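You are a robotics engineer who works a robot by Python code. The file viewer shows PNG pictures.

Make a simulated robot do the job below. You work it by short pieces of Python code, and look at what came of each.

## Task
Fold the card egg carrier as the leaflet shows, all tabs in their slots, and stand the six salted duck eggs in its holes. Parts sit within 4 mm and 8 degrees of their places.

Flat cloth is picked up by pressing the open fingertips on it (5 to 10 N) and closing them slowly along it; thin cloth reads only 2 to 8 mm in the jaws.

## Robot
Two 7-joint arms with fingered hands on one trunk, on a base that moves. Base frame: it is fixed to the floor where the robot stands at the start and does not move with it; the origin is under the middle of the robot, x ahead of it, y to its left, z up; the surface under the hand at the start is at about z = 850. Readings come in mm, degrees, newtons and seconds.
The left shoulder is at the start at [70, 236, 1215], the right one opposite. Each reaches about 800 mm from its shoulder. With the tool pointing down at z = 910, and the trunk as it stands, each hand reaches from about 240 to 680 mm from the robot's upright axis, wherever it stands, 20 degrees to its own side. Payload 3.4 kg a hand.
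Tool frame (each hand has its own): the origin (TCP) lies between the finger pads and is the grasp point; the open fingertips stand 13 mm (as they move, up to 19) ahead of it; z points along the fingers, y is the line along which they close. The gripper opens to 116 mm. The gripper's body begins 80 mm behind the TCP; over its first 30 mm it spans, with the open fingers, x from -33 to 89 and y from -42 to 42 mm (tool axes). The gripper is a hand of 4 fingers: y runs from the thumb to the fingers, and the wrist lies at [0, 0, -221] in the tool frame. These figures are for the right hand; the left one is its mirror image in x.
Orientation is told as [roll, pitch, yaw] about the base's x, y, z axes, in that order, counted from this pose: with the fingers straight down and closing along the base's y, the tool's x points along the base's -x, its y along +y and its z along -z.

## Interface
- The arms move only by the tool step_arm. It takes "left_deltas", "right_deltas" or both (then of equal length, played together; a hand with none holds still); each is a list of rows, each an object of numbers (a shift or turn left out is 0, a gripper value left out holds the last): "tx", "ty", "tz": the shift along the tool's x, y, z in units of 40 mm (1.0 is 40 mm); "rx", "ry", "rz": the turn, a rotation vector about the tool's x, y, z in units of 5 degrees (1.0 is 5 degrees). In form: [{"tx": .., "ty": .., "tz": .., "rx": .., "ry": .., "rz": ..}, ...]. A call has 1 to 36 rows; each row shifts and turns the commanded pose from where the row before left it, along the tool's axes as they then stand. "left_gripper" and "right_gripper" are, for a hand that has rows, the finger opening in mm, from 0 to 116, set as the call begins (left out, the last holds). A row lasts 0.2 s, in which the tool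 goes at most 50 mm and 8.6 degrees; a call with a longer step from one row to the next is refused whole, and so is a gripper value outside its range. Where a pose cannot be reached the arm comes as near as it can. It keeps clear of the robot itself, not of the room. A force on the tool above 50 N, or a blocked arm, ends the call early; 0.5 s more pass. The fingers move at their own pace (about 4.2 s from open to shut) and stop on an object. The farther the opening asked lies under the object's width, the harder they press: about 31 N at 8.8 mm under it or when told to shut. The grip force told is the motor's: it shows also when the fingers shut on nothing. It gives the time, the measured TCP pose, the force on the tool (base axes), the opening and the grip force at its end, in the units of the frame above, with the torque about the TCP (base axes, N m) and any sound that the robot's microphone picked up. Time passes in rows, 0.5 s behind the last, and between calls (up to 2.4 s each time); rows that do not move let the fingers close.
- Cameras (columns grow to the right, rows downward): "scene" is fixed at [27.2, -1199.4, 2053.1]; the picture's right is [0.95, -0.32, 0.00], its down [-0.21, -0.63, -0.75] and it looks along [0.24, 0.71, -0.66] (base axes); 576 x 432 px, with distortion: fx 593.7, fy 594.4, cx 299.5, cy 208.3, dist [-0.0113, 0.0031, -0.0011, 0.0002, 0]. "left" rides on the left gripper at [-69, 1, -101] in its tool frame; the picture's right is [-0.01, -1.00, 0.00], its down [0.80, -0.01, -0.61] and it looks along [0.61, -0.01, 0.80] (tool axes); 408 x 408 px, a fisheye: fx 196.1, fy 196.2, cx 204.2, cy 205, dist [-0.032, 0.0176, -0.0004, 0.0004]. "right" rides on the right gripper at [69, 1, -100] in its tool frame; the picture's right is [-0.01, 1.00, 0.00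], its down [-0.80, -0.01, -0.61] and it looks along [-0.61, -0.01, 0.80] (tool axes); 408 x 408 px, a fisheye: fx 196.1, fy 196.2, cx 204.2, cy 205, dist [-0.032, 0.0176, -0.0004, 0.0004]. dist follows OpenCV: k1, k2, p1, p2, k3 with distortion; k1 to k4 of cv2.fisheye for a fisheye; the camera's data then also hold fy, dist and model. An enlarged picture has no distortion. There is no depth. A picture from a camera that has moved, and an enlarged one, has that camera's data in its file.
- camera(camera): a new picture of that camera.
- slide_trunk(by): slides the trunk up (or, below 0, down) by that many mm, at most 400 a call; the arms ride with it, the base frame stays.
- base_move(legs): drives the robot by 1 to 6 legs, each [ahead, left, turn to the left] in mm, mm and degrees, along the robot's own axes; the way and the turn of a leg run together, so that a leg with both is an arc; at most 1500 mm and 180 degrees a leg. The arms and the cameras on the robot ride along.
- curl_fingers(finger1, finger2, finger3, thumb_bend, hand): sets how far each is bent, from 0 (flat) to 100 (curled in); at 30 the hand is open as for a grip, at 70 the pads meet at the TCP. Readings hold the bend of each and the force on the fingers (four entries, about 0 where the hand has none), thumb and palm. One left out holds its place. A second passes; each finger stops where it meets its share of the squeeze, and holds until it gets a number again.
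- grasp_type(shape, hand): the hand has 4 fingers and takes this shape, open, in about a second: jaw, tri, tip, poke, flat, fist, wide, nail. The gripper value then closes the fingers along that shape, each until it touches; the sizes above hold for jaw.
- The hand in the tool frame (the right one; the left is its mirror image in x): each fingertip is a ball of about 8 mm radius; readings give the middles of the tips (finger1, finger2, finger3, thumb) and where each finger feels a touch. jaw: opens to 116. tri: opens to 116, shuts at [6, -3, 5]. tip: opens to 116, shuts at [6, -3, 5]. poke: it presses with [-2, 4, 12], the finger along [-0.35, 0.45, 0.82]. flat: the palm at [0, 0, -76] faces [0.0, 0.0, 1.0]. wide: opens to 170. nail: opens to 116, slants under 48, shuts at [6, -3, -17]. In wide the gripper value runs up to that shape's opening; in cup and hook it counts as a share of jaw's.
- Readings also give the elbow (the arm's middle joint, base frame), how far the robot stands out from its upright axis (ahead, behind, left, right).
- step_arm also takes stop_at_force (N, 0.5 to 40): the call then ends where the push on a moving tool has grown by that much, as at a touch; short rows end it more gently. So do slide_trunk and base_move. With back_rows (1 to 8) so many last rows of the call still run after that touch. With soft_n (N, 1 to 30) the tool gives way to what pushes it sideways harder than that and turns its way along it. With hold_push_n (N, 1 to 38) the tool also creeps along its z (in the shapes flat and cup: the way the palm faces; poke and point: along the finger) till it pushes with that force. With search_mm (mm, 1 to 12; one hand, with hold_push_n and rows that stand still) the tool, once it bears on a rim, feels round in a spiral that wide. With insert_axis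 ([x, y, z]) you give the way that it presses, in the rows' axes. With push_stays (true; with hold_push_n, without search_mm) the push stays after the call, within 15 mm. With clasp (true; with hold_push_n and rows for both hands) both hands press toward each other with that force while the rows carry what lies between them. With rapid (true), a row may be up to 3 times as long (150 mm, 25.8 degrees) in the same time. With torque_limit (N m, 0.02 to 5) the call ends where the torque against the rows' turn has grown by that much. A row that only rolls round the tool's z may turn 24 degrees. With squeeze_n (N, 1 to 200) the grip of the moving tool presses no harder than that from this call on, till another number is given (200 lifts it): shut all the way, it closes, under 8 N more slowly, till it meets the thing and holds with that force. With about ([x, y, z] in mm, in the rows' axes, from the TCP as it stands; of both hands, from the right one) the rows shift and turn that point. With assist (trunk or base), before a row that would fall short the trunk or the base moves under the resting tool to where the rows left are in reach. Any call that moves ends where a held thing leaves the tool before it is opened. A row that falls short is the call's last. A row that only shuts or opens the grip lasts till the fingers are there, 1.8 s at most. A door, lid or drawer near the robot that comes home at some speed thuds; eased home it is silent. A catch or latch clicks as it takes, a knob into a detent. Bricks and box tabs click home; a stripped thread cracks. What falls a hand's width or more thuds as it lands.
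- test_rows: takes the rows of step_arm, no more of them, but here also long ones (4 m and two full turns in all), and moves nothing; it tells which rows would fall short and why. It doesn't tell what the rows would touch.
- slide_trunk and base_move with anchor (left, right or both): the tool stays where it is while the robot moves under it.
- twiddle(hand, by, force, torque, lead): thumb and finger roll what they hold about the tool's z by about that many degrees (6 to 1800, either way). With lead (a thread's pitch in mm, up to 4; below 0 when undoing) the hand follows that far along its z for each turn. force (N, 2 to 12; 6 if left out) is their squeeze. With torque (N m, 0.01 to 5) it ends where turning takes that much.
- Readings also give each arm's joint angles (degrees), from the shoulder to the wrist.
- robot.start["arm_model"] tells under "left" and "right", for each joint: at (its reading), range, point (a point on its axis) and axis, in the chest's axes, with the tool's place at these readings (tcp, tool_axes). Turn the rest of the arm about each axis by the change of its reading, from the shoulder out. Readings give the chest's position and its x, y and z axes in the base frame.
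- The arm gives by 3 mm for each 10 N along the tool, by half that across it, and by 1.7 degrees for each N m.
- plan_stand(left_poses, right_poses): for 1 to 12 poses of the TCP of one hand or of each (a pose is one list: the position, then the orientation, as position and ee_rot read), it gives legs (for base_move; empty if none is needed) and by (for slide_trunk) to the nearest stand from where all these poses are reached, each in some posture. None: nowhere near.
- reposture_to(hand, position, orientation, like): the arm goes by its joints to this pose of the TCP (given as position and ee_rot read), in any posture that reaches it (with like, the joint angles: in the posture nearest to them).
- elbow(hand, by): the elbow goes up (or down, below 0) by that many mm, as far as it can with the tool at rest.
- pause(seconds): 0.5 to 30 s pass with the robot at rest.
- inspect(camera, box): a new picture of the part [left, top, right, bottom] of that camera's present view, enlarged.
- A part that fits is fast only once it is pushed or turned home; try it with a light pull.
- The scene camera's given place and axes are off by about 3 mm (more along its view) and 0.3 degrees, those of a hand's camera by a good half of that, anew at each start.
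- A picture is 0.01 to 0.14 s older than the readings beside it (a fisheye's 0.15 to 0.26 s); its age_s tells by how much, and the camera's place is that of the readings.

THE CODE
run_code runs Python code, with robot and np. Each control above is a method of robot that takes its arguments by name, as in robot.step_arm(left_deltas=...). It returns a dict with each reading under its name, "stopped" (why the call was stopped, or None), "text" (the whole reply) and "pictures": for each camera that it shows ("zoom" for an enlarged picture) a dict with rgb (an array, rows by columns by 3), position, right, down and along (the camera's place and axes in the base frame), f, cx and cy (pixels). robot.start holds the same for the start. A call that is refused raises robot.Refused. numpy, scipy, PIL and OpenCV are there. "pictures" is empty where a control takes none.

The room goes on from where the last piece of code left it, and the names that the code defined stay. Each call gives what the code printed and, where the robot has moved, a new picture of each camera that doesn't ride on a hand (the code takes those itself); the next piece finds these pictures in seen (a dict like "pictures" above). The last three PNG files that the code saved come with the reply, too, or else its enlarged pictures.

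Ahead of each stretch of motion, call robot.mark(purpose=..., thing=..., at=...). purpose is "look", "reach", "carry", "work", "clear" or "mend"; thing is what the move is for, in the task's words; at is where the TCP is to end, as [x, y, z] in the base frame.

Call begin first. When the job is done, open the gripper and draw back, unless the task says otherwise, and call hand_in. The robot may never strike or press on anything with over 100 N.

Request:
begin()

```text
The code runs in /workdir/runs/start0.
time_s: 0.0
left_position: [437.7, 183.1, 1100.0]
left_ee_rot: [0.0, 0.2, 0.1]
left_contact_force: [-0.4, -0.4, -0.8]
left_moment: [0.0, -0.02, 0.03]
left_grip_width: 115.7
left_grip_force: 0.1
left_shape: jaw
left_bend: [30.0, 30.0, 30.0, 30.0]
left_finger forces: [0.0, 0.0, 0.0, 0.0, 0.0, 0.0]
left_fingertips: [[-19.3, 65.8, 5.1], [18.5, 66.8, 4.6], [19.1, -66.0, 5.0], [-19.0, -66.3, 5.2]]
left_joint angles: [83.4, 46.4, -63.0, 108.6, -87.2, 112.5, -28.2]
left_elbow: [275.7, 415.4, 1205.6]
right_position: [357.2, -204.3, 1179.6]
right_ee_rot: [0.0, 0.0, 0.0]
right_contact_force: [0.7, -0.3, 0.5]
right_moment: [0.01, 0.01, 0.03]
right_grip_width: 116.1
right_grip_force: 0.1
right_shape: jaw
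right_bend: [30.0, 30.0, 30.0, 30.0]
right_finger forces: [0.0, 0.0, 0.0, 0.0, 0.0, 0.0]
right_fingertips: [[19.1, 66.0, 5.4], [-19.3, 66.0, 5.3], [-19.0, -65.5, 4.2], [18.6, -65.6, 5.1]]
right_joint angles: [-6.3, 141.0, 31.7, 119.5, -36.8, 79.8, 132.6]
right_elbow: [117.0, -396.5, 1432.8]
trunk travel left (down, up): [-722.0, 218.0]
robot x, y, heading: [-1.9, -3.5, 0.2]
stands out: [533.0, 263.0, 490.0, 471.0]
chest position: [2.8, 0.3, 1215.8]
chest axes: [[1.0, 0.0, -0.0023], [0.0, 1.0, 0.0], [0.0023, 0.0, 1.0]]
at 0 s; pictures: scene
```

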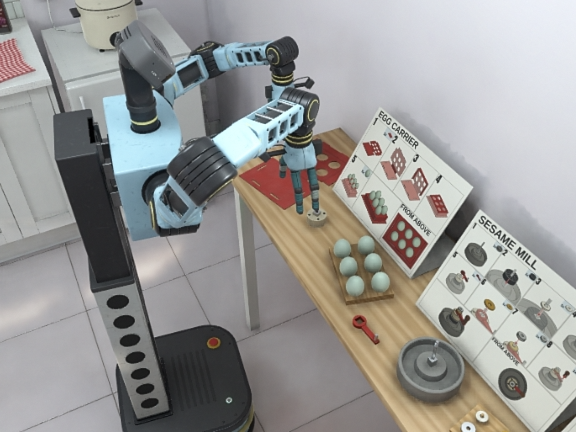

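```python
from PIL import Image
import cv2
def save(p,name,s=1):
    im=Image.fromarray(np.asarray(p['rgb']).astype(np.uint8))
    if s!=1: im=im.resize((int(im.width*s),int(im.height*s)),Image.LANCZOS)
    im.save(name)
r=robot.inspect(camera='scene',box=[325,100,485,285]); print(r['text']); z=r['pictures']['zoom']; print({k:v for k,v in z.items() if k!='rgb'},z['rgb'].shape); save(z,'a.png',2)
r=robot.camera(camera='left'); L0=r['pictures']['left']; save(L0,'b.png',2);print({k:v for k,v in L0.items() if k!='rgb'})
r=robot.camera(camera='right'); R0=r['pictures']['right']; save(R0,'c.png',2)
print(robot.start.keys()); print(robot.start['arm_model'])
```

```text
2.35 times; it has an f, cx and cy of its own
{'position': array([   27.2, -1199.4,  2053.1]), 'right': array([ 0.9489, -0.3155,  0.    ]), 'down': array([-0.2093, -0.6295, -0.7483]), 'along': array([ 0.2361,  0.7101, -0.6634]), 'f': 1396.6, 'cx': 39.4, 'cy': 254.5, 'age_s': 0.069} (435, 576, 3)
{'position': array([ 509.2,  184. , 1200.4]), 'right': array([ 9.400e-03, -9.999e-01,  2.000e-04]), 'down': array([-0.7945, -0.0074,  0.6071]), 'along': array([-0.6072, -0.0058, -0.7946]), 'f': 196.1, 'cx': 204.2, 'cy': 205.0, 'fy': 196.2, 'dist': array([-0.032 ,  0.0176, -0.0004,  0.0004]), 'model': 'fisheye', 'age_s': 0.167}
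dict_keys(['stopped', 'text', 'time_s', 'left_position', 'left_ee_rot', 'left_contact_force', 'left_moment', 'left_grip_width', 'left_grip_force', 'left_shape', 'left_bend', 'left_finger forces', 'left_fingertips', 'left_joint angles', 'left_elbow', 'right_position', 'right_ee_rot', 'right_contact_force', 'right_moment', 'right_grip_width', 'right_grip_force', 'right_shape', 'right_bend', 'right_finger forces', 'right_fingertips', 'right_joint angles', 'right_elbow', 'trunk travel left (down, up)', 'robot x, y, heading', 'stands out', 'chest position', 'chest axes', 'pictures', 'arm_model'])
{'left': {'at': [83.43, 46.42, -62.96, 108.64, -87.19, 112.5, -28.19], 'range': [[-66.0, 170.0], [-23.0, 147.0], [-147.0, 147.0], [2.0, 144.0], [-164.0, 164.0], [-115.0, 115.0], [-172.0, 172.0]], 'point': [[67.2, 169.2, 0.2], [67.2, 236.1, 0.2], [123.5, 295.5, -6.1], [274.5, 416.6, -10.0], [341.8, 351.6, 28.7], [432.0, 183.8, 108.0], [432.1, 183.8, 53.0]], 'axis': [[0.0, -1.0, 0.0], [0.1121, 0.0, 0.9937], [-0.6851, -0.7244, 0.0773], [0.2273, -0.3134, -0.922], [-0.4368, 0.8134, -0.3842], [0.8805, 0.4741, 0.0027], [-0.0032, 0.0002, 1.0]], 'slides': [False, False, False, False, False, False, False], 'tcp': [432.7, 183.7, -113.5], 'tool_axes': [[-1.0, -0.0019, -0.0032], [-0.0019, 1.0, -0.0002], [0.0032, -0.0002, -1.0]]}, 'right': {'at': [-6.34, 140.98, 31.74, 119.46, -36.85, 79.79, 132.57], 'range': [[-66.0, 170.0], [-23.0, 147.0], [-147.0, 147.0], [2.0, 144.0], [-164.0, 164.0], [-115.0, 115.0], [-172.0, 172.0]], 'point': [[67.2, -169.2, 0.2], [67.2, -236.1, 0.2], [74.1, -287.8, 63.6], [115.5, -396.6, 218.3], [200.5, -341.9, 224.1], [350.4, -204.5, 188.3], [350.6, -204.5, 133.3]], 'axis': [[0.0, -1.0, 0.0], [-0.9941, 0.0, 0.1082], [0.0841, -0.6296, 0.7724], [-0.4651, 0.6607, 0.5892], [0.726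, 0.6655, -0.1733], [-0.676, 0.7369, -0.0018], [0.0042, 0.0014, -1.0]], 'slides': [False, False, False, False, False, False, False], 'tcp': [351.3, -204.2, -33.1], 'tool_axes': [[-1.0, 0.0006, -0.0042], [0.0006, 1.0, 0.0014], [0.0042, 0.0014, -1.0]]}}
at 0 s; pictures: a.png, b.png, c.png
```

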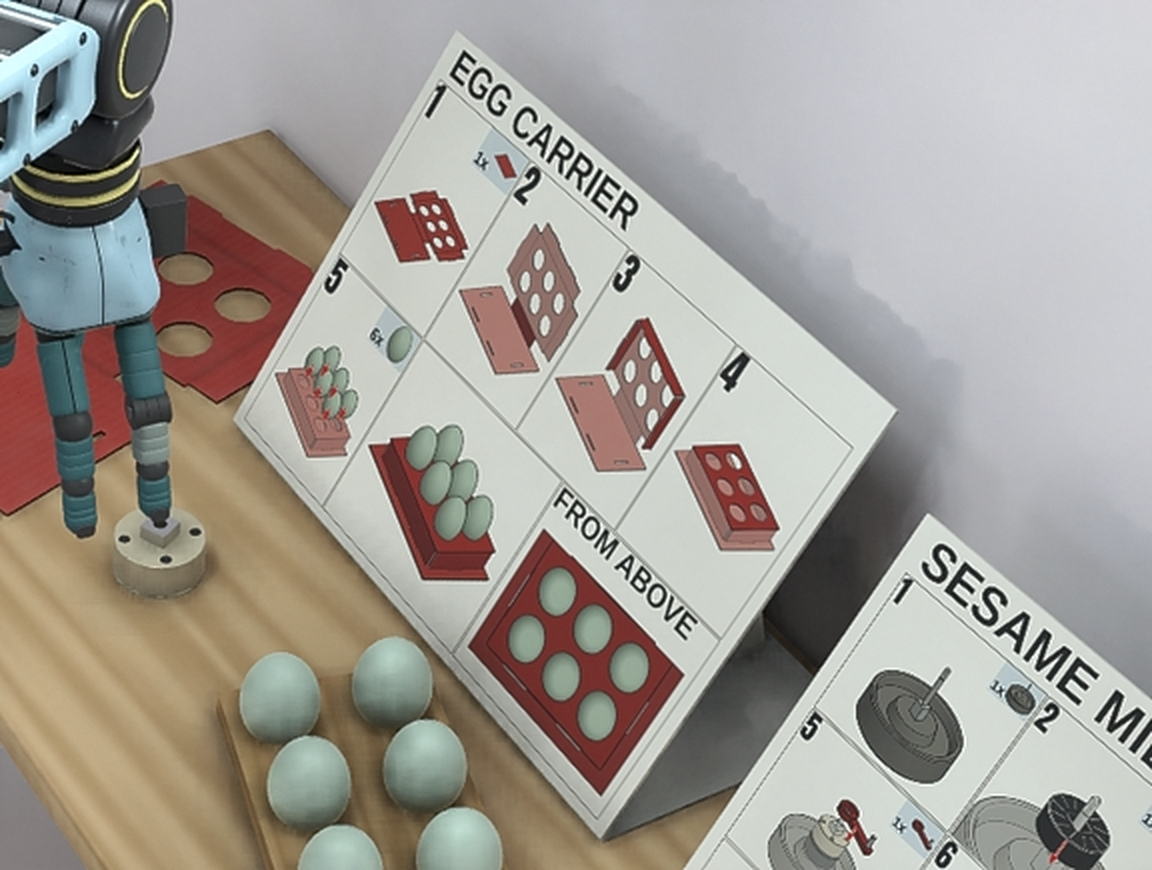

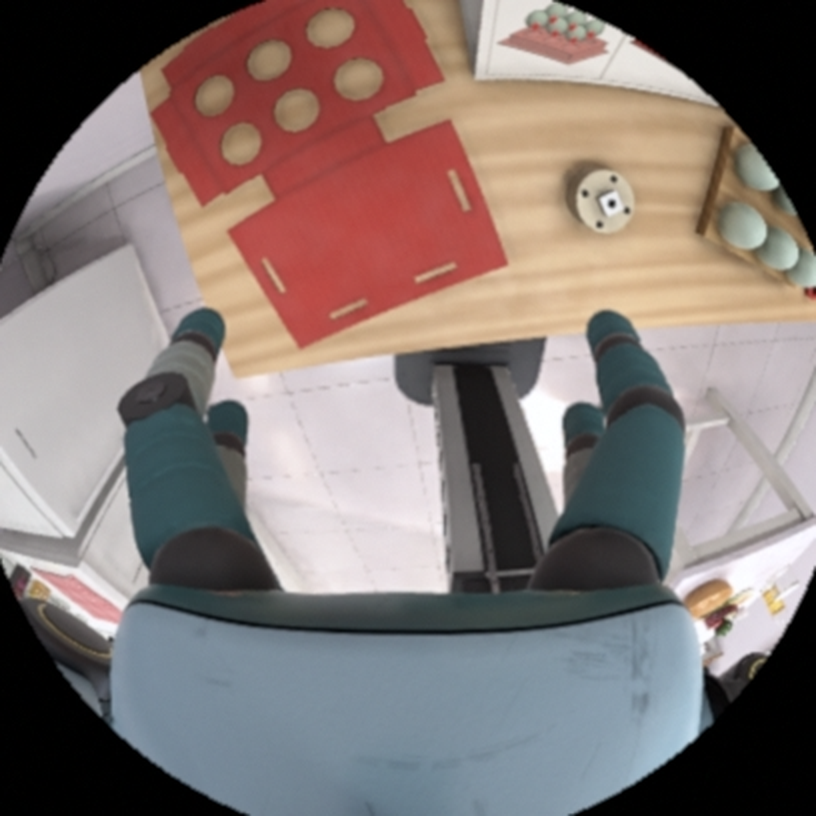

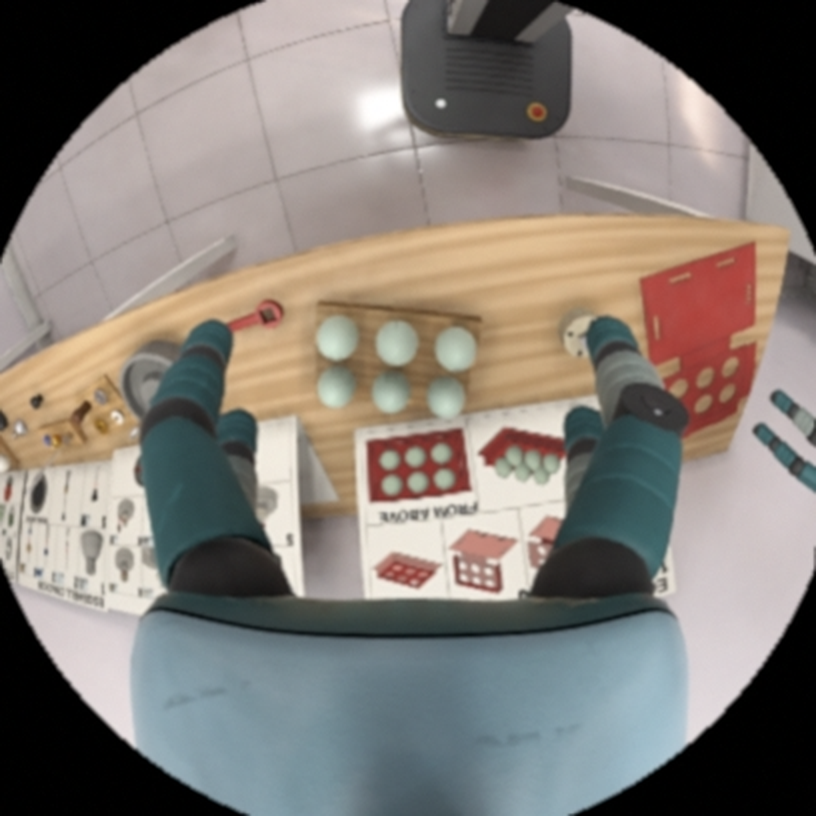

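```python
def zoom(cam,box,name=None,s=2):
    r=robot.inspect(camera=cam,box=box); z=r['pictures']['zoom']
    if name: save(z,name,s)
    return z
za=zoom('scene',[355,130,430,186],'a.png')
zb=zoom('scene',[390,160,465,225],'b.png')
zc=zoom('scene',[335,170,435,272],'c.png')
```

```text
at 0 s; pictures: a.png, b.png, c.png
```

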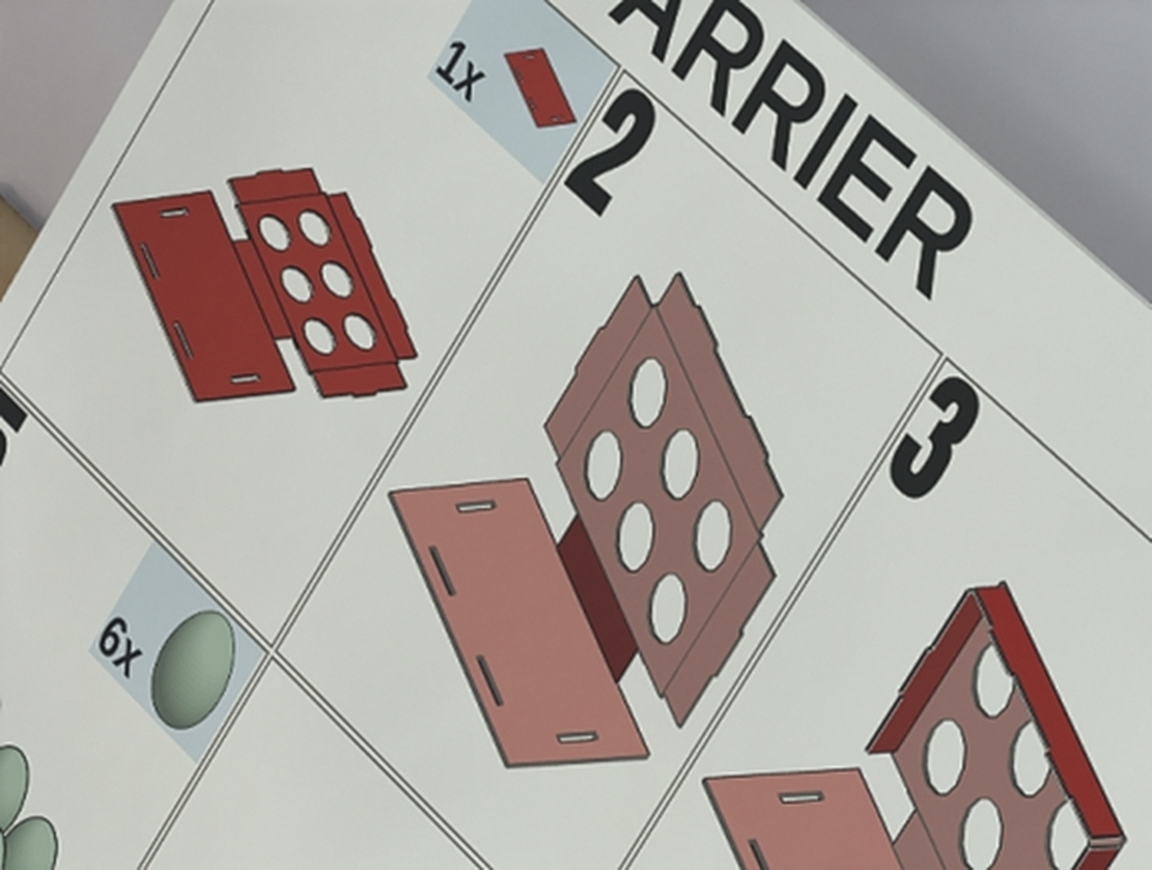

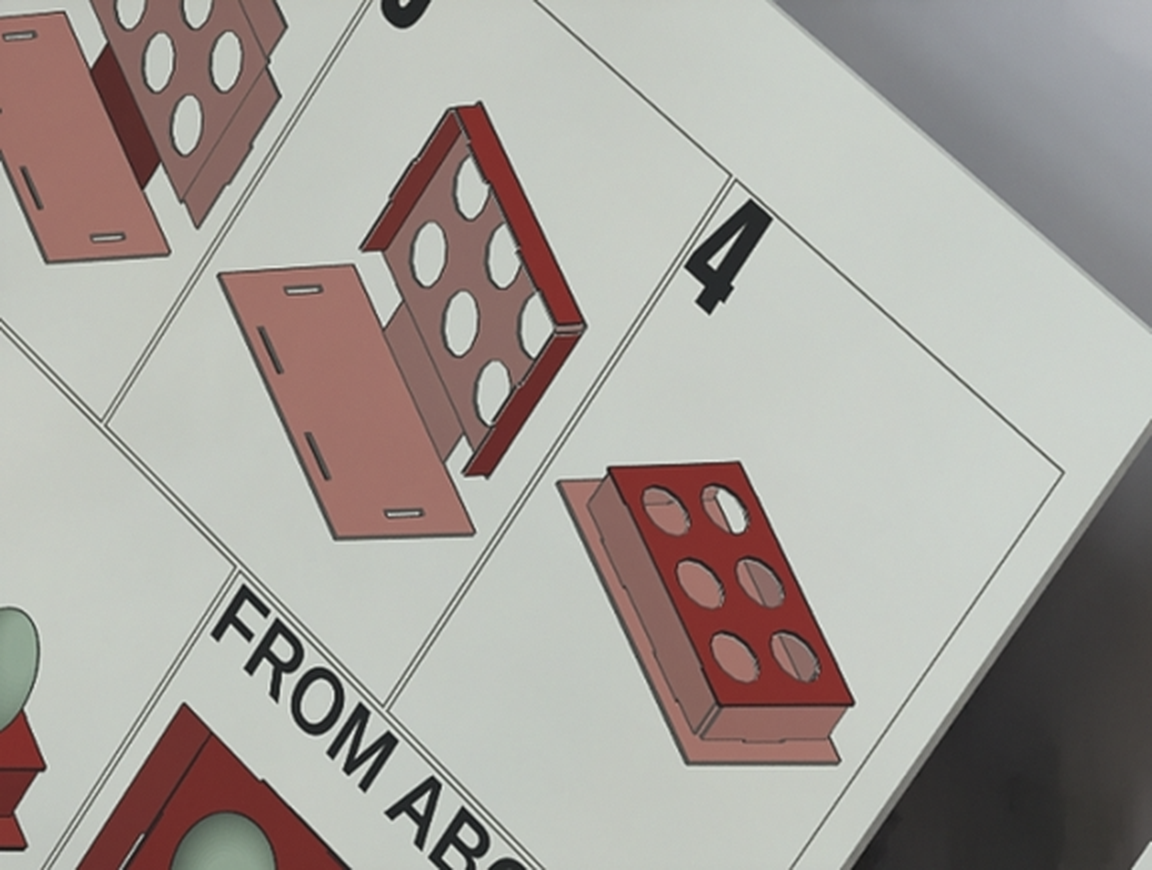

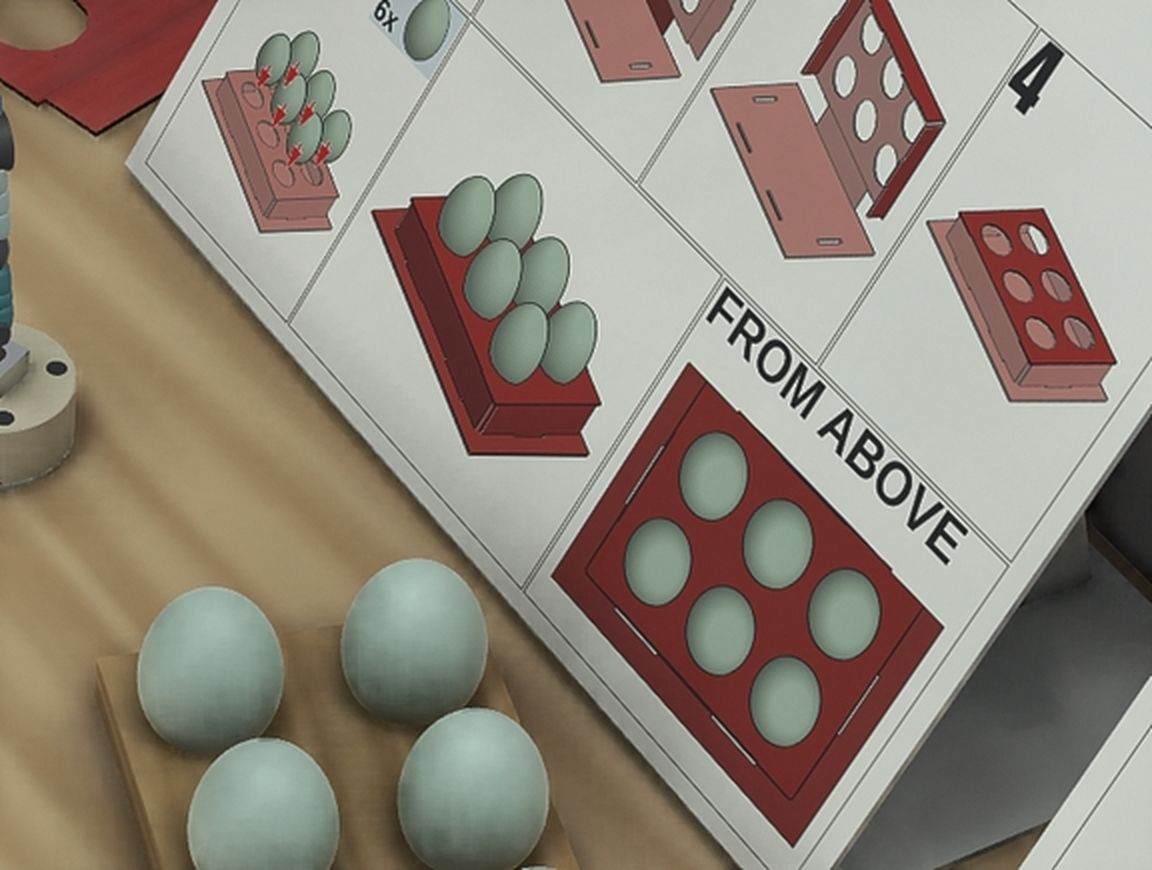

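```python
zl=zoom('left',[60,0,270,190],'a.png')
print({k:v for k,v in zl.items() if k!='rgb'},zl['rgb'].shape)
zs=zoom('scene',[230,120,360,220],'b.png')
print({k:v for k,v in zs.items() if k!='rgb'},zs['rgb'].shape)
zr=zoom('right',[300,105,400,230],'c.png')
print({k:v for k,v in zr.items() if k!='rgb'},zr['rgb'].shape)
```

```text
{'position': array([ 509.2,  184. , 1200.4]), 'right': array([ 9.400e-03, -9.999e-01,  2.000e-04]), 'down': array([-0.7945, -0.0074,  0.6071]), 'along': array([-0.6072, -0.0058, -0.7946]), 'f': 147.7, 'cx': 316.5, 'cy': 316.5, 'age_s': 0.167} (408, 408, 3)
{'position': array([   27.2, -1199.4,  2053.1]), 'right': array([ 0.9489, -0.3155,  0.    ]), 'down': array([-0.2093, -0.6295, -0.7483]), 'along': array([ 0.2361,  0.7101, -0.6634]), 'f': 2587.0, 'cx': 307.7, 'cy': 384.1, 'age_s': 0.069} (435, 576, 3)
{'position': array([ 288.6, -202.4, 1280.1]), 'right': array([ 1.e-02,  1.e+00, -1.e-04]), 'down': array([ 0.7954, -0.0078,  0.606 ]), 'along': array([ 0.606 , -0.006 , -0.7955]), 'f': 173.5, 'cx': 35.6, 'cy': 372.0, 'age_s': 0.185} (408, 408, 3)
at 0 s; pictures: a.png, b.png, c.png
```

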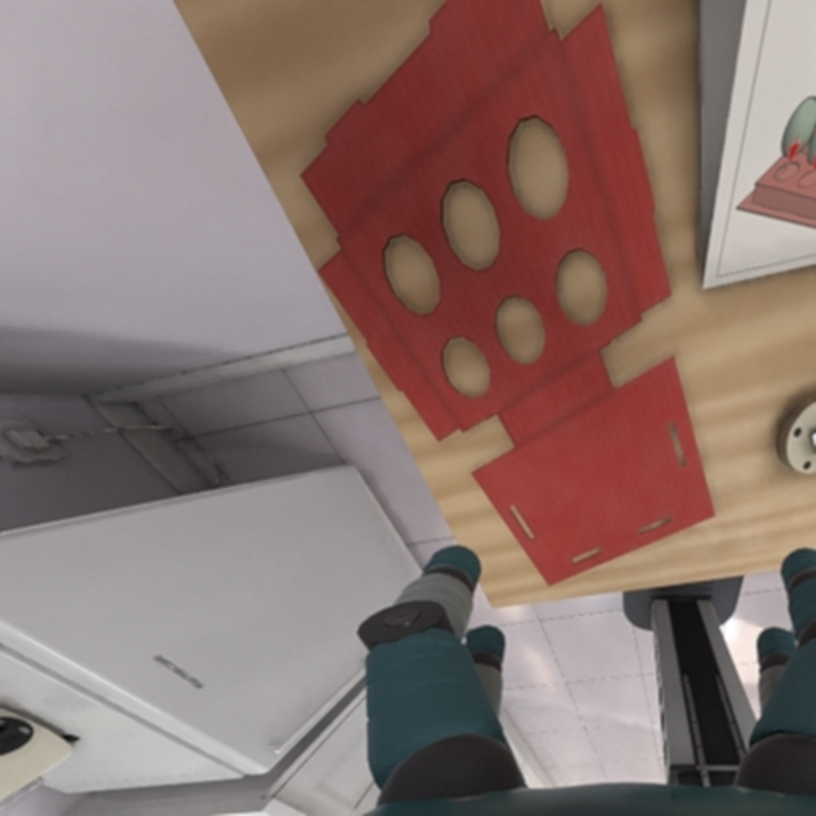

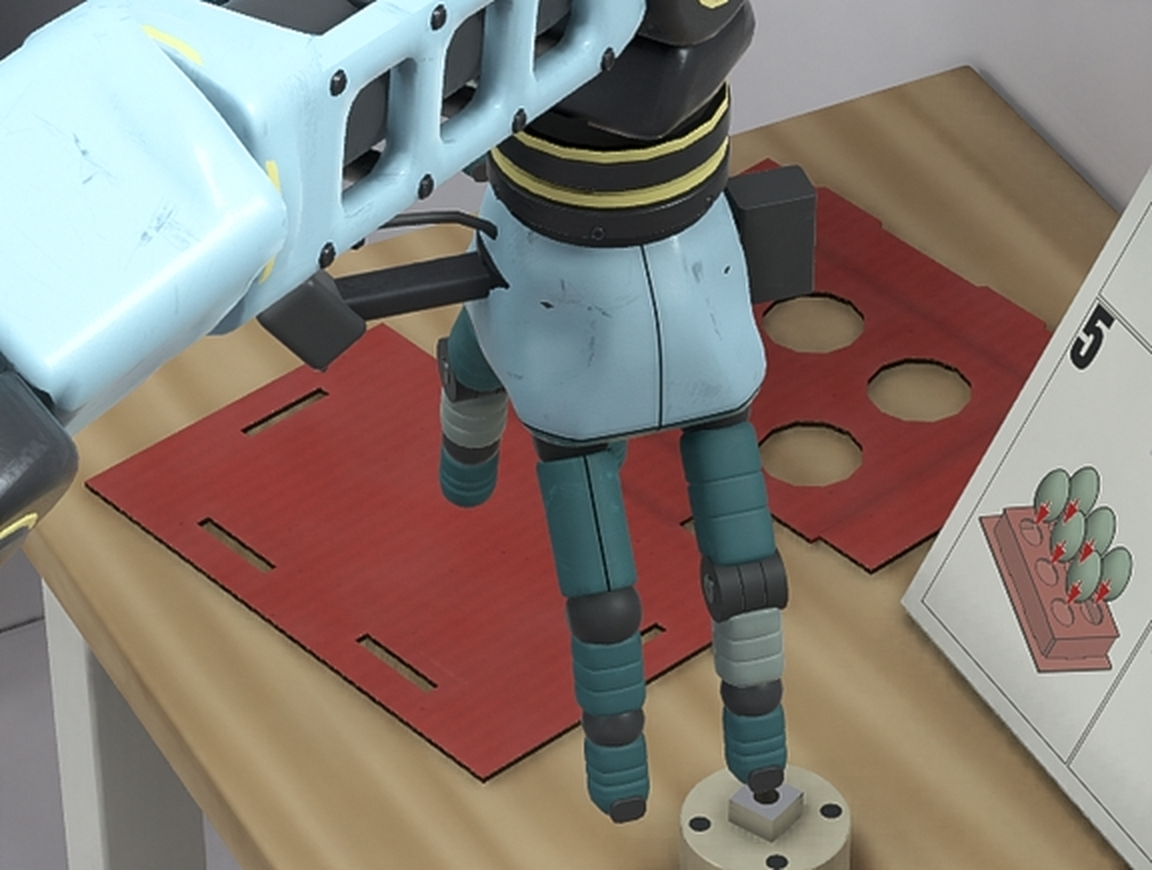

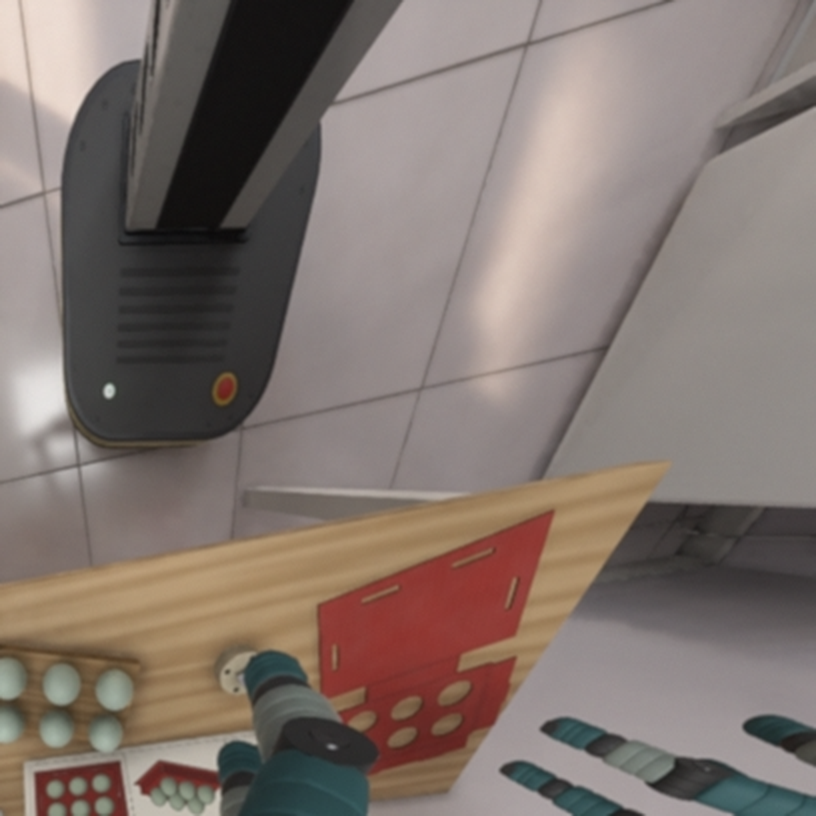

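```python
def proj(p,P):
    P=np.asarray(P,float); d=P-p['position']
    x=d@p['right']; y=d@p['down']; z=d@p['along']
    fx=p['f']; fy=p.get('fy',fx)
    if p.get('model')=='fisheye':
        r=np.hypot(x,y); th=np.arctan2(r,z); k=p['dist']
        td=th*(1+k[0]*th**2+k[1]*th**4+k[2]*th**6+k[3]*th**8)
        s=td/np.maximum(r,1e-9)
        return np.stack([p['cx']+fx*x*s,p['cy']+fy*y*s],-1)
    a=x/z;b=y/z
    if 'dist' in p and p['dist'] is not None:
        k=p['dist']; r2=a*a+b*b; rad=1+k[0]*r2+k[1]*r2*r2
        a,b=a*rad+2*k[2]*a*b+k[3]*(r2+2*a*a), b*rad+k[2]*(r2+2*b*b)+2*k[3]*a*b
    return np.stack([p['cx']+fx*a,p['cy']+fy*b],-1)
def ray(p,u,v,s=1):
    if s!=1: u=(u+.5)/s-.5; v=(v+.5)/s-.5
    fx=p['f']; fy=p.get('fy',fx)
    a=(u-p['cx'])/fx; b=(v-p['cy'])/fy
    if p.get('model')=='fisheye':
        td=np.hypot(a,b); k=p['dist']; th=td
        for i in range(30): th=td/(1+k[0]*th**2+k[1]*th**4+k[2]*th**6+k[3]*th**8)
        d=np.array([a/td*np.sin(th),b/td*np.sin(th),np.cos(th)])
    else:
        if 'dist' in p and p['dist'] is not None:
            K=np.array([[fx,0,p['cx']],[0,fy,p['cy']],[0,0,1.]])
            a,b=cv2.undistortPoints(np.array([[[u,v]]],float),K,np.array(p['dist'],float))[0,0]
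        d=np.array([a,b,1.])
    w=d[0]*p['right']+d[1]*p['down']+d[2]*p['along']
    return np.array(p['position'],float),w/np.linalg.norm(w)
def onz(p,u,v,z,s=1):
    o,d=ray(p,u,v,s); return o+d*(z-o[2])/d[2]
def tri(*rays):
    A=np.zeros((3,3));b=np.zeros(3)
    for o,d in rays:
        M=np.eye(3)-np.outer(d,d);A+=M;b+=M@o
    P=np.linalg.solve(A,b)
    return P,[round(float(np.linalg.norm(np.cross(P-o,d))),1) for o,d in rays]
np.set_printoptions(precision=1,suppress=True)
for a,b,c in [((551,584),(86,484),(555,510)),((714,516),(484,778),(318,606)),((473,472),(383,323),(516,635)),((671,295),(871,570),None),((493,607),None,(670,461))]:
    rs=[ray(p,*q,2) for p,q in zip((zl,zs,zr),(a,b,c)) if q]
    print(tri(*rs))
def topview(p,x0,x1,y0,y1,z,sc=2,name=None,grid=50):
    xs=x1-(np.arange(int((x1-x0)*sc))+.5)/sc; ys=y1-(np.arange(int((y1-y0)*sc))+.5)/sc
    X,Y=np.meshgrid(xs,ys,indexing='ij')
    uv=proj(p,np.stack([X,Y,np.full_like(X,z)],-1)).astype(np.float32)
    im=cv2.remap(np.asarray(p['rgb']).astype(np.uint8),uv[...,0],uv[...,1],cv2.INTER_CUBIC)
    if grid:
        for x in range(int(np.ceil(x0/grid))*grid,int(x1),grid):
            for y in range(int(np.ceil(y0/grid))*grid,int(y1),grid):
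                cv2.drawMarker(im,(int((y1-y)*sc),int((x1-x)*sc)),(0,255,255),cv2.MARKER_CROSS,7,1)
            cv2.putText(im,str(x),(2,int((x1-x)*sc)),0,0.45,(0,0,255),1)
        for y in range(int(np.ceil(y0/grid))*grid,int(y1),grid):
            cv2.putText(im,str(y),(int((y1-y)*sc)-12,12),0,0.45,(0,0,255),1)
    if name: Image.fromarray(im).save(name)
    return im
topview(L0,200,700,-50,450,851,2,'a.png');
topview(zl,200,700,-50,450,851,2,'b.png');
topview(zs,200,700,-50,450,851,2,'c.png');
```

```text
(array([319.1, 294.1, 851.5]), [4.8, 4.9, 1.5])
(array([410.6,  91.6, 852.6]), [1.7, 3.2, 2.3])
(array([450.8, 354. , 852.6]), [4.1, 4.5, 3.0])
(array([577.6, 155.7, 856.5]), [1.8, 1.8])
(array([279.9, 383.6, 841. ]), [0.6, 0.6])
at 0 s; pictures: a.png, b.png, c.png
```

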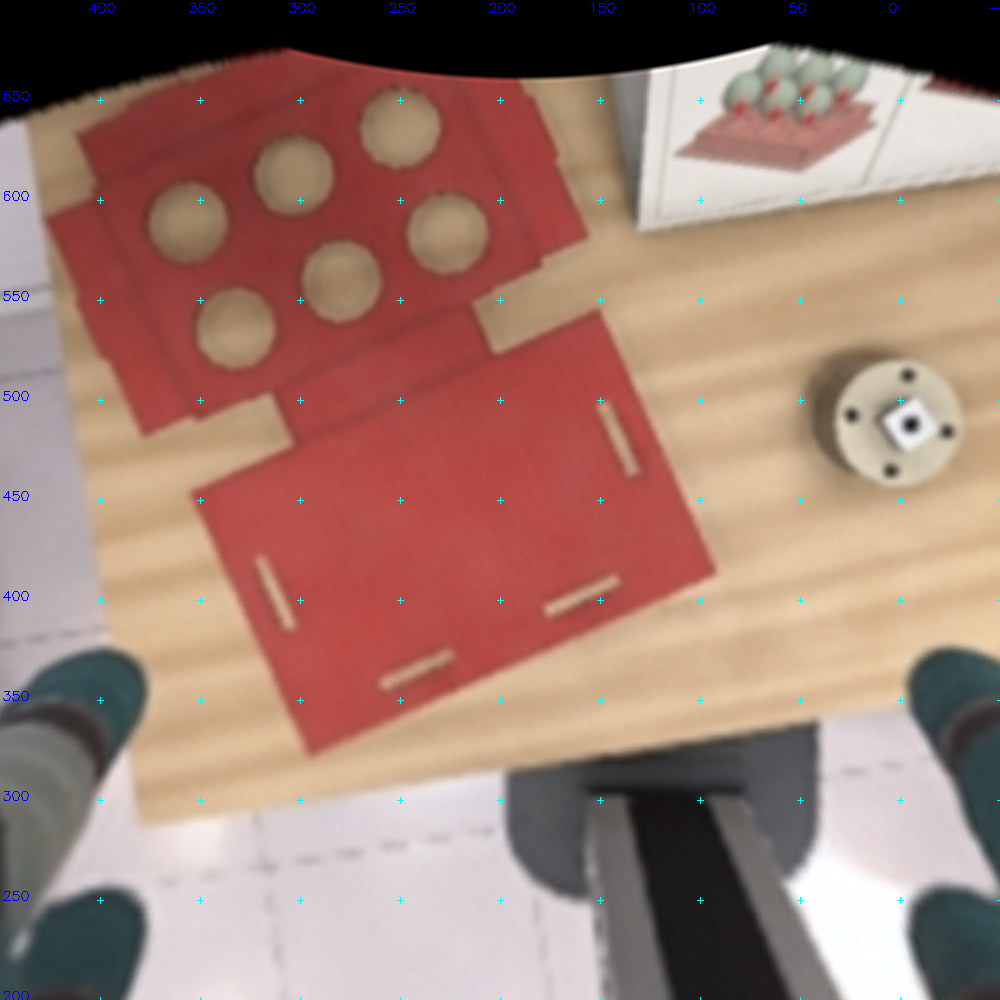

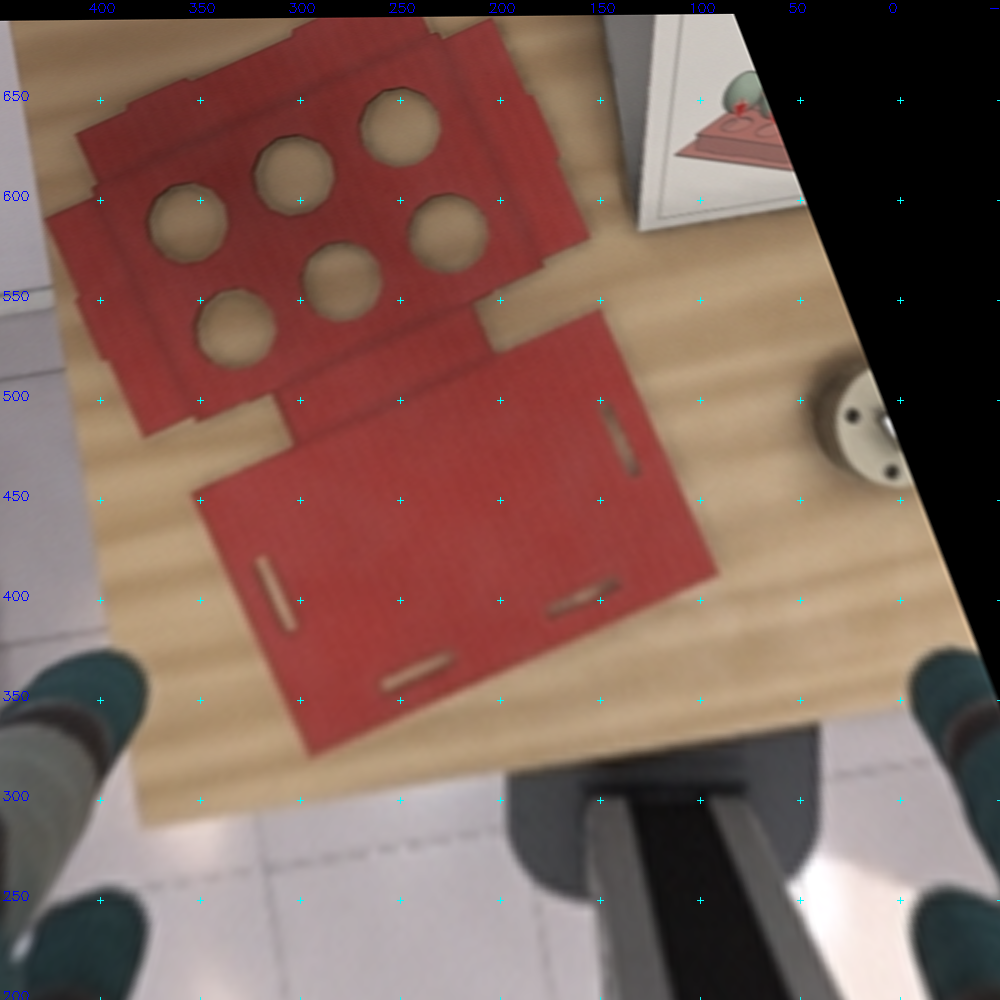

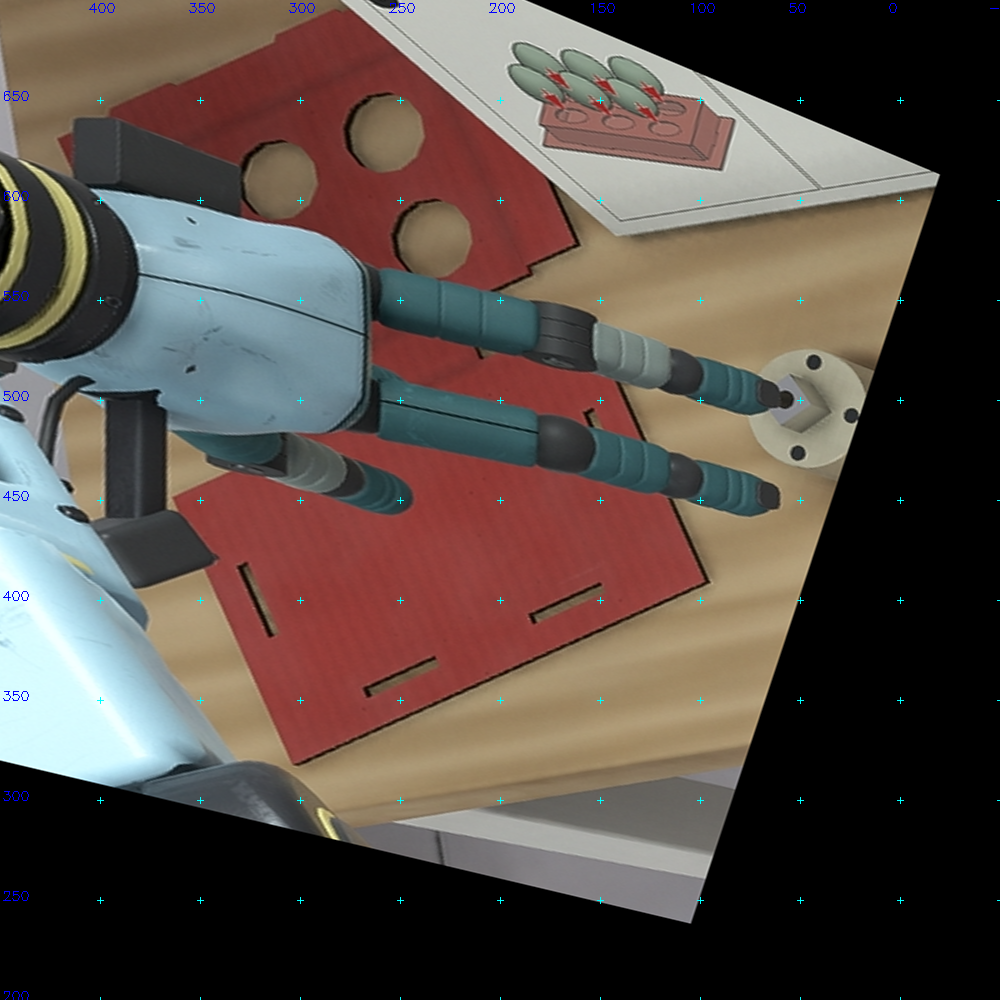

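```python
th=np.radians(24.0); O=np.array([499.5,252.0,852.]); U=np.array([np.cos(th),np.sin(th),0]); V=np.array([-np.sin(th),np.cos(th),0]); Z=np.array([0,0,1.])
def C(u,v,w=0): return O+u*U+v*V+w*Z
def toC(P):
    d=np.asarray(P)-O; return np.stack([d@U,d@V,d@Z],-1)
def planeview(ps,Oo,A,B,a0,a1,b0,b1,sc=3,name=None,grid=20):
    # up = A, left = B
    if isinstance(ps,dict): ps=[ps]
    xs=a1-(np.arange(int((a1-a0)*sc))+.5)/sc; ys=b1-(np.arange(int((b1-b0)*sc))+.5)/sc
    X,Y=np.meshgrid(xs,ys,indexing='ij'); P=Oo+X[...,None]*A+Y[...,None]*B
    im=np.zeros(X.shape+(3,),np.uint8)
    for p in ps:
        uv=proj(p,P).astype(np.float32); rgb=np.asarray(p['rgb']).astype(np.uint8)
        m=(uv[...,0]>1)&(uv[...,1]>1)&(uv[...,0]<rgb.shape[1]-2)&(uv[...,1]<rgb.shape[0]-2)
        t=cv2.remap(rgb,uv[...,0],uv[...,1],cv2.INTER_CUBIC); im[m]=t[m]
    if grid:
        for x in range(int(np.ceil(a0/grid))*grid,int(a1),grid):
            for y in range(int(np.ceil(b0/grid))*grid,int(b1),grid):
                cv2.drawMarker(im,(int((b1-y)*sc),int((a1-x)*sc)),(0,255,255),cv2.MARKER_CROSS,5,1)
            cv2.putText(im,str(x),(2,int((a1-x)*sc)+4),0,0.4,(0,0,255),1)
        for y in range(int(np.ceil(b0/grid))*grid,int(b1),grid):
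            cv2.putText(im,str(y),(int((b1-y)*sc)-12,12),0,0.4,(0,0,255),1)
    if name: Image.fromarray(im).save(name)
    return im
zz=[zoom('left',b) for b in ([70,10,150,90],[130,0,210,60],[160,10,230,80],[75,50,145,120],[110,45,200,120],[105,100,185,180],[175,55,260,150])]
planeview([L0]+zz,O,U,V,-160,200,-160,160,3,'a.png');
save(zz[5],'b.png',2); save(zz[3],'c.png',2)
print([z['f'] for z in zz])
```

```text
[224.6, 185.9, 460.5, 488.6, 532.6, 752.6, 559.0]
at 0 s; pictures: a.png, b.png, c.png
```

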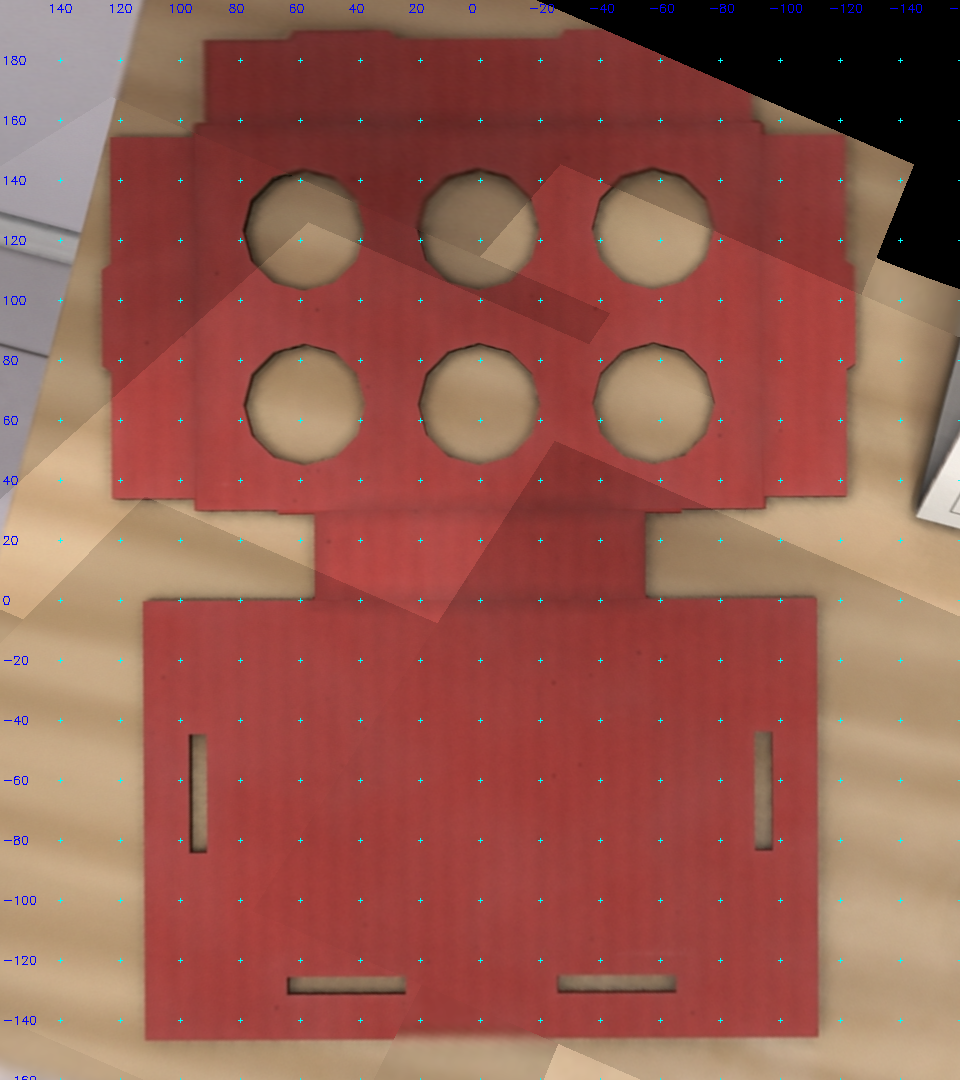

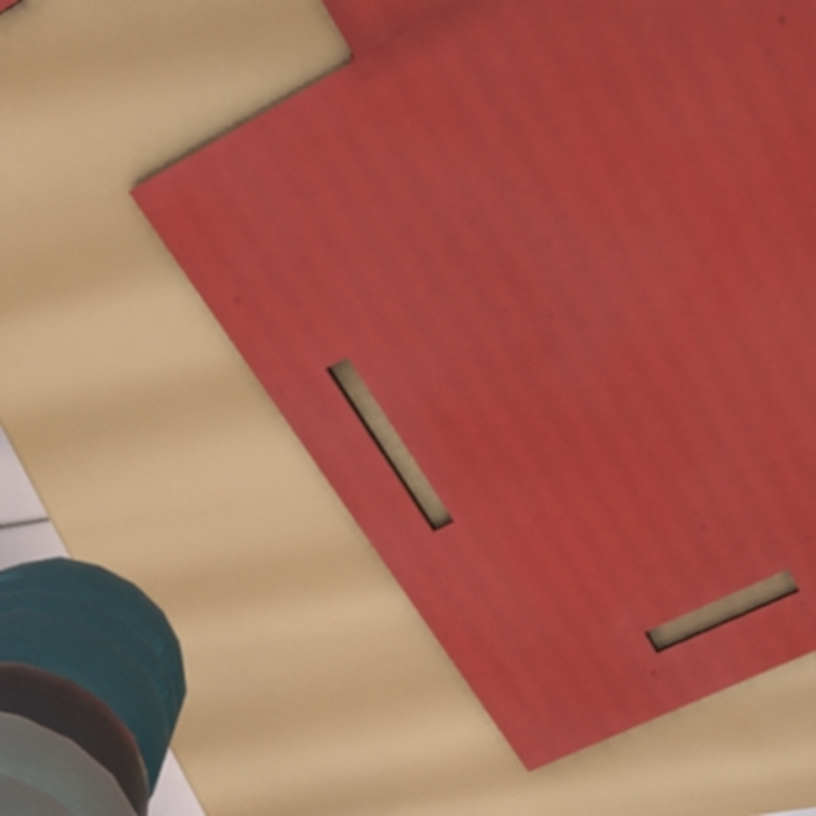

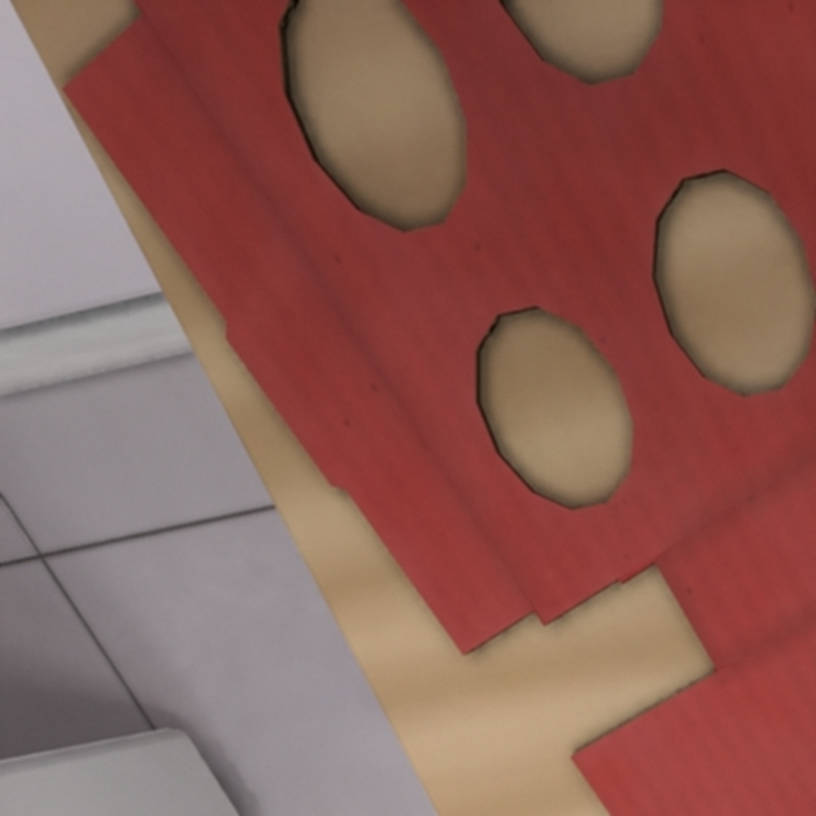

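```python
from scipy.spatial.transform import Rotation as Rot, Slerp
zlf=zoom('scene',[325,100,485,285])
bl=onz(zlf,234,421,850,2); br=onz(zlf,603,838,850,2); e=(br-bl)/np.linalg.norm(br-bl)
o,d=ray(zlf,457,31,2); tl=o+d*((bl-o)@e)/(d@e)
print('leaflet',bl,br,tl,toC(bl),toC(br),toC(tl))
for a,b in [((280,697),(456,349)),((392,681),(446,397)),((309,782),(397,343)),((426,764),(390,392))]:
    print(tri(ray(zlf,*a,2),ray(R0,*b,2)))
RZ=np.diag([-1.,1,-1])
def e2R(e): return Rot.from_euler('xyz',e,degrees=True).as_matrix()@RZ
def R2e(R): return Rot.from_matrix(R@RZ).as_euler('xyz',degrees=True)
def rot(ax,deg): return Rot.from_rotvec(np.asarray(ax,float)/np.linalg.norm(ax)*np.radians(deg)).as_matrix()
S=dict(robot.start)
def upd(r):
    S.update({k:v for k,v in r.items() if k not in('pictures',)}); return r
def pose(h): return np.array(S[h+'_position'],float),e2R(S[h+'_ee_rot'])
def tips(h):
    p,R=pose(h); return p+np.array(S[h+'_fingertips'])@R.T
def dense(start,wps,mm=40,deg=8):
    out=[];p0,Ra=start
    for w in wps:
        p1,Rb=np.asarray(w[0],float),w[1]; m=w[2] if len(w)>2 else mm
        rv=Rot.from_matrix(Ra.T@Rb).as_rotvec()
        n=max(1,int(np.ceil(max(np.linalg.norm(p1-p0)/m,np.degrees(np.linalg.norm(rv))/deg)-1e-6)))
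        for i in range(1,n+1): out.append((p0+(p1-p0)*i/n,Ra@Rot.from_rotvec(rv*i/n).as_matrix()))
        p0,Ra=p1,Rb
    return out
def rows(start,ps):
    p0,Ra=start;out=[]
    for p1,Rb in ps:
        t=Ra.T@(p1-p0)/40; r=np.degrees(Rot.from_matrix(Ra.T@Rb).as_rotvec())/5
        out.append(dict(tx=float(t[0]),ty=float(t[1]),tz=float(t[2]),rx=float(r[0]),ry=float(r[1]),rz=float(r[2]))); p0,Ra=p1,Rb
    return out
def test(h,wps):
    st=pose(h); r=robot.test_rows(**{h+'_deltas':rows(st,[(np.asarray(w[0],float),w[1]) for w in wps])}); print(h,r['text'])
Rd=lambda yaw: e2R([0,0,yaw])
for y in (24-90,24+90):
    Rf=rot(V,-55)@Rd(y); print(Rf[:,2],Rf[:,1],Rf[:,0])
    test('right',[(C(-55,0,110),Rf),(C(-50,0,60),Rf)])
test('left',[(C(124,29,60),Rd(24)),(C(124,29,-10),Rd(24)),(C(62,29,107),rot(V,-30)@Rd(24)),(C(150,29,120),Rd(24)),(C(10,-115,130),Rd(24)),(C(10,115,130),Rd(24))])
print('base front',onz(R0,490,137,250,2),onz(R0,570,90,250,2),onz(R0,402,70,250,2),'leg',onz(R0,570,184,0,2))
```

```text
leaflet [582.6 140.8 850. ] [ 650.7 -275.7  850. ] [ 731.7  165.2 1111.1] [  30.6 -135.4   -2. ] [ -76.5 -543.6   -2. ] [ 176.8 -173.8  259.1]
(array([ 498. , -151.5,  893.4]), [0.8, 0.8])
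(array([ 564.9, -159.7,  892.7]), [1.2, 1.2])
(array([ 490.1, -217.6,  892. ]), [0.2, 0.2])
(array([ 556.7, -227.5,  893.3]), [1.2, 1.2])
[ 0.7  0.3 -0.6] [0.5 0.2 0.8] [-0.4  0.9 -0. ]
right right hand would fall short: row 1, 2 (row 1: joint 2, 7 at its end (1 is at the shoulder); short by 349.0 mm and 58.0 degrees; another posture of the arm reaches the last pose; with assist the robot looks for a place from which the rows are in reach)
right fingertips at the last pose, as now bent (base frame): [[483.0, 266.0, 965.0], [499.0, 232.0, 965.0], [429.0, 201.0, 857.0], [414.0, 236.0, 857.0]]
[ 0.7  0.3 -0.6] [-0.5 -0.2 -0.8] [ 0.4 -0.9  0. ]
right right hand would fall short: row 1, 2 (row 1: joint 1, 2 at its end (1 is at the shoulder); short by 353.0 mm and 86.0 degrees; another posture of the arm reaches the last pose; with assist the robot looks for a place from which the rows are in reach)
right fingertips at the last pose, as now bent (base frame): [[429.0, 201.0, 857.0], [414.0, 236.0, 857.0], [483.0, 266.0, 965.0], [499.0, 232.0, 965.0]]
left every row is in reach
left fingertips at the last pose, as now bent (base frame): [[451.0, 430.0, 977.0], [417.0, 414.0, 977.0], [470.0, 294.0, 977.0], [505.0, 309.0, 977.0]]
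base front [224.6  -1.  250. ] [ 60.4 206.7 250. ] [  48.  -216.6  250. ] leg [336.8 324.8   0. ]
at 0 s; pictures: scene, 018_zoom.png
```

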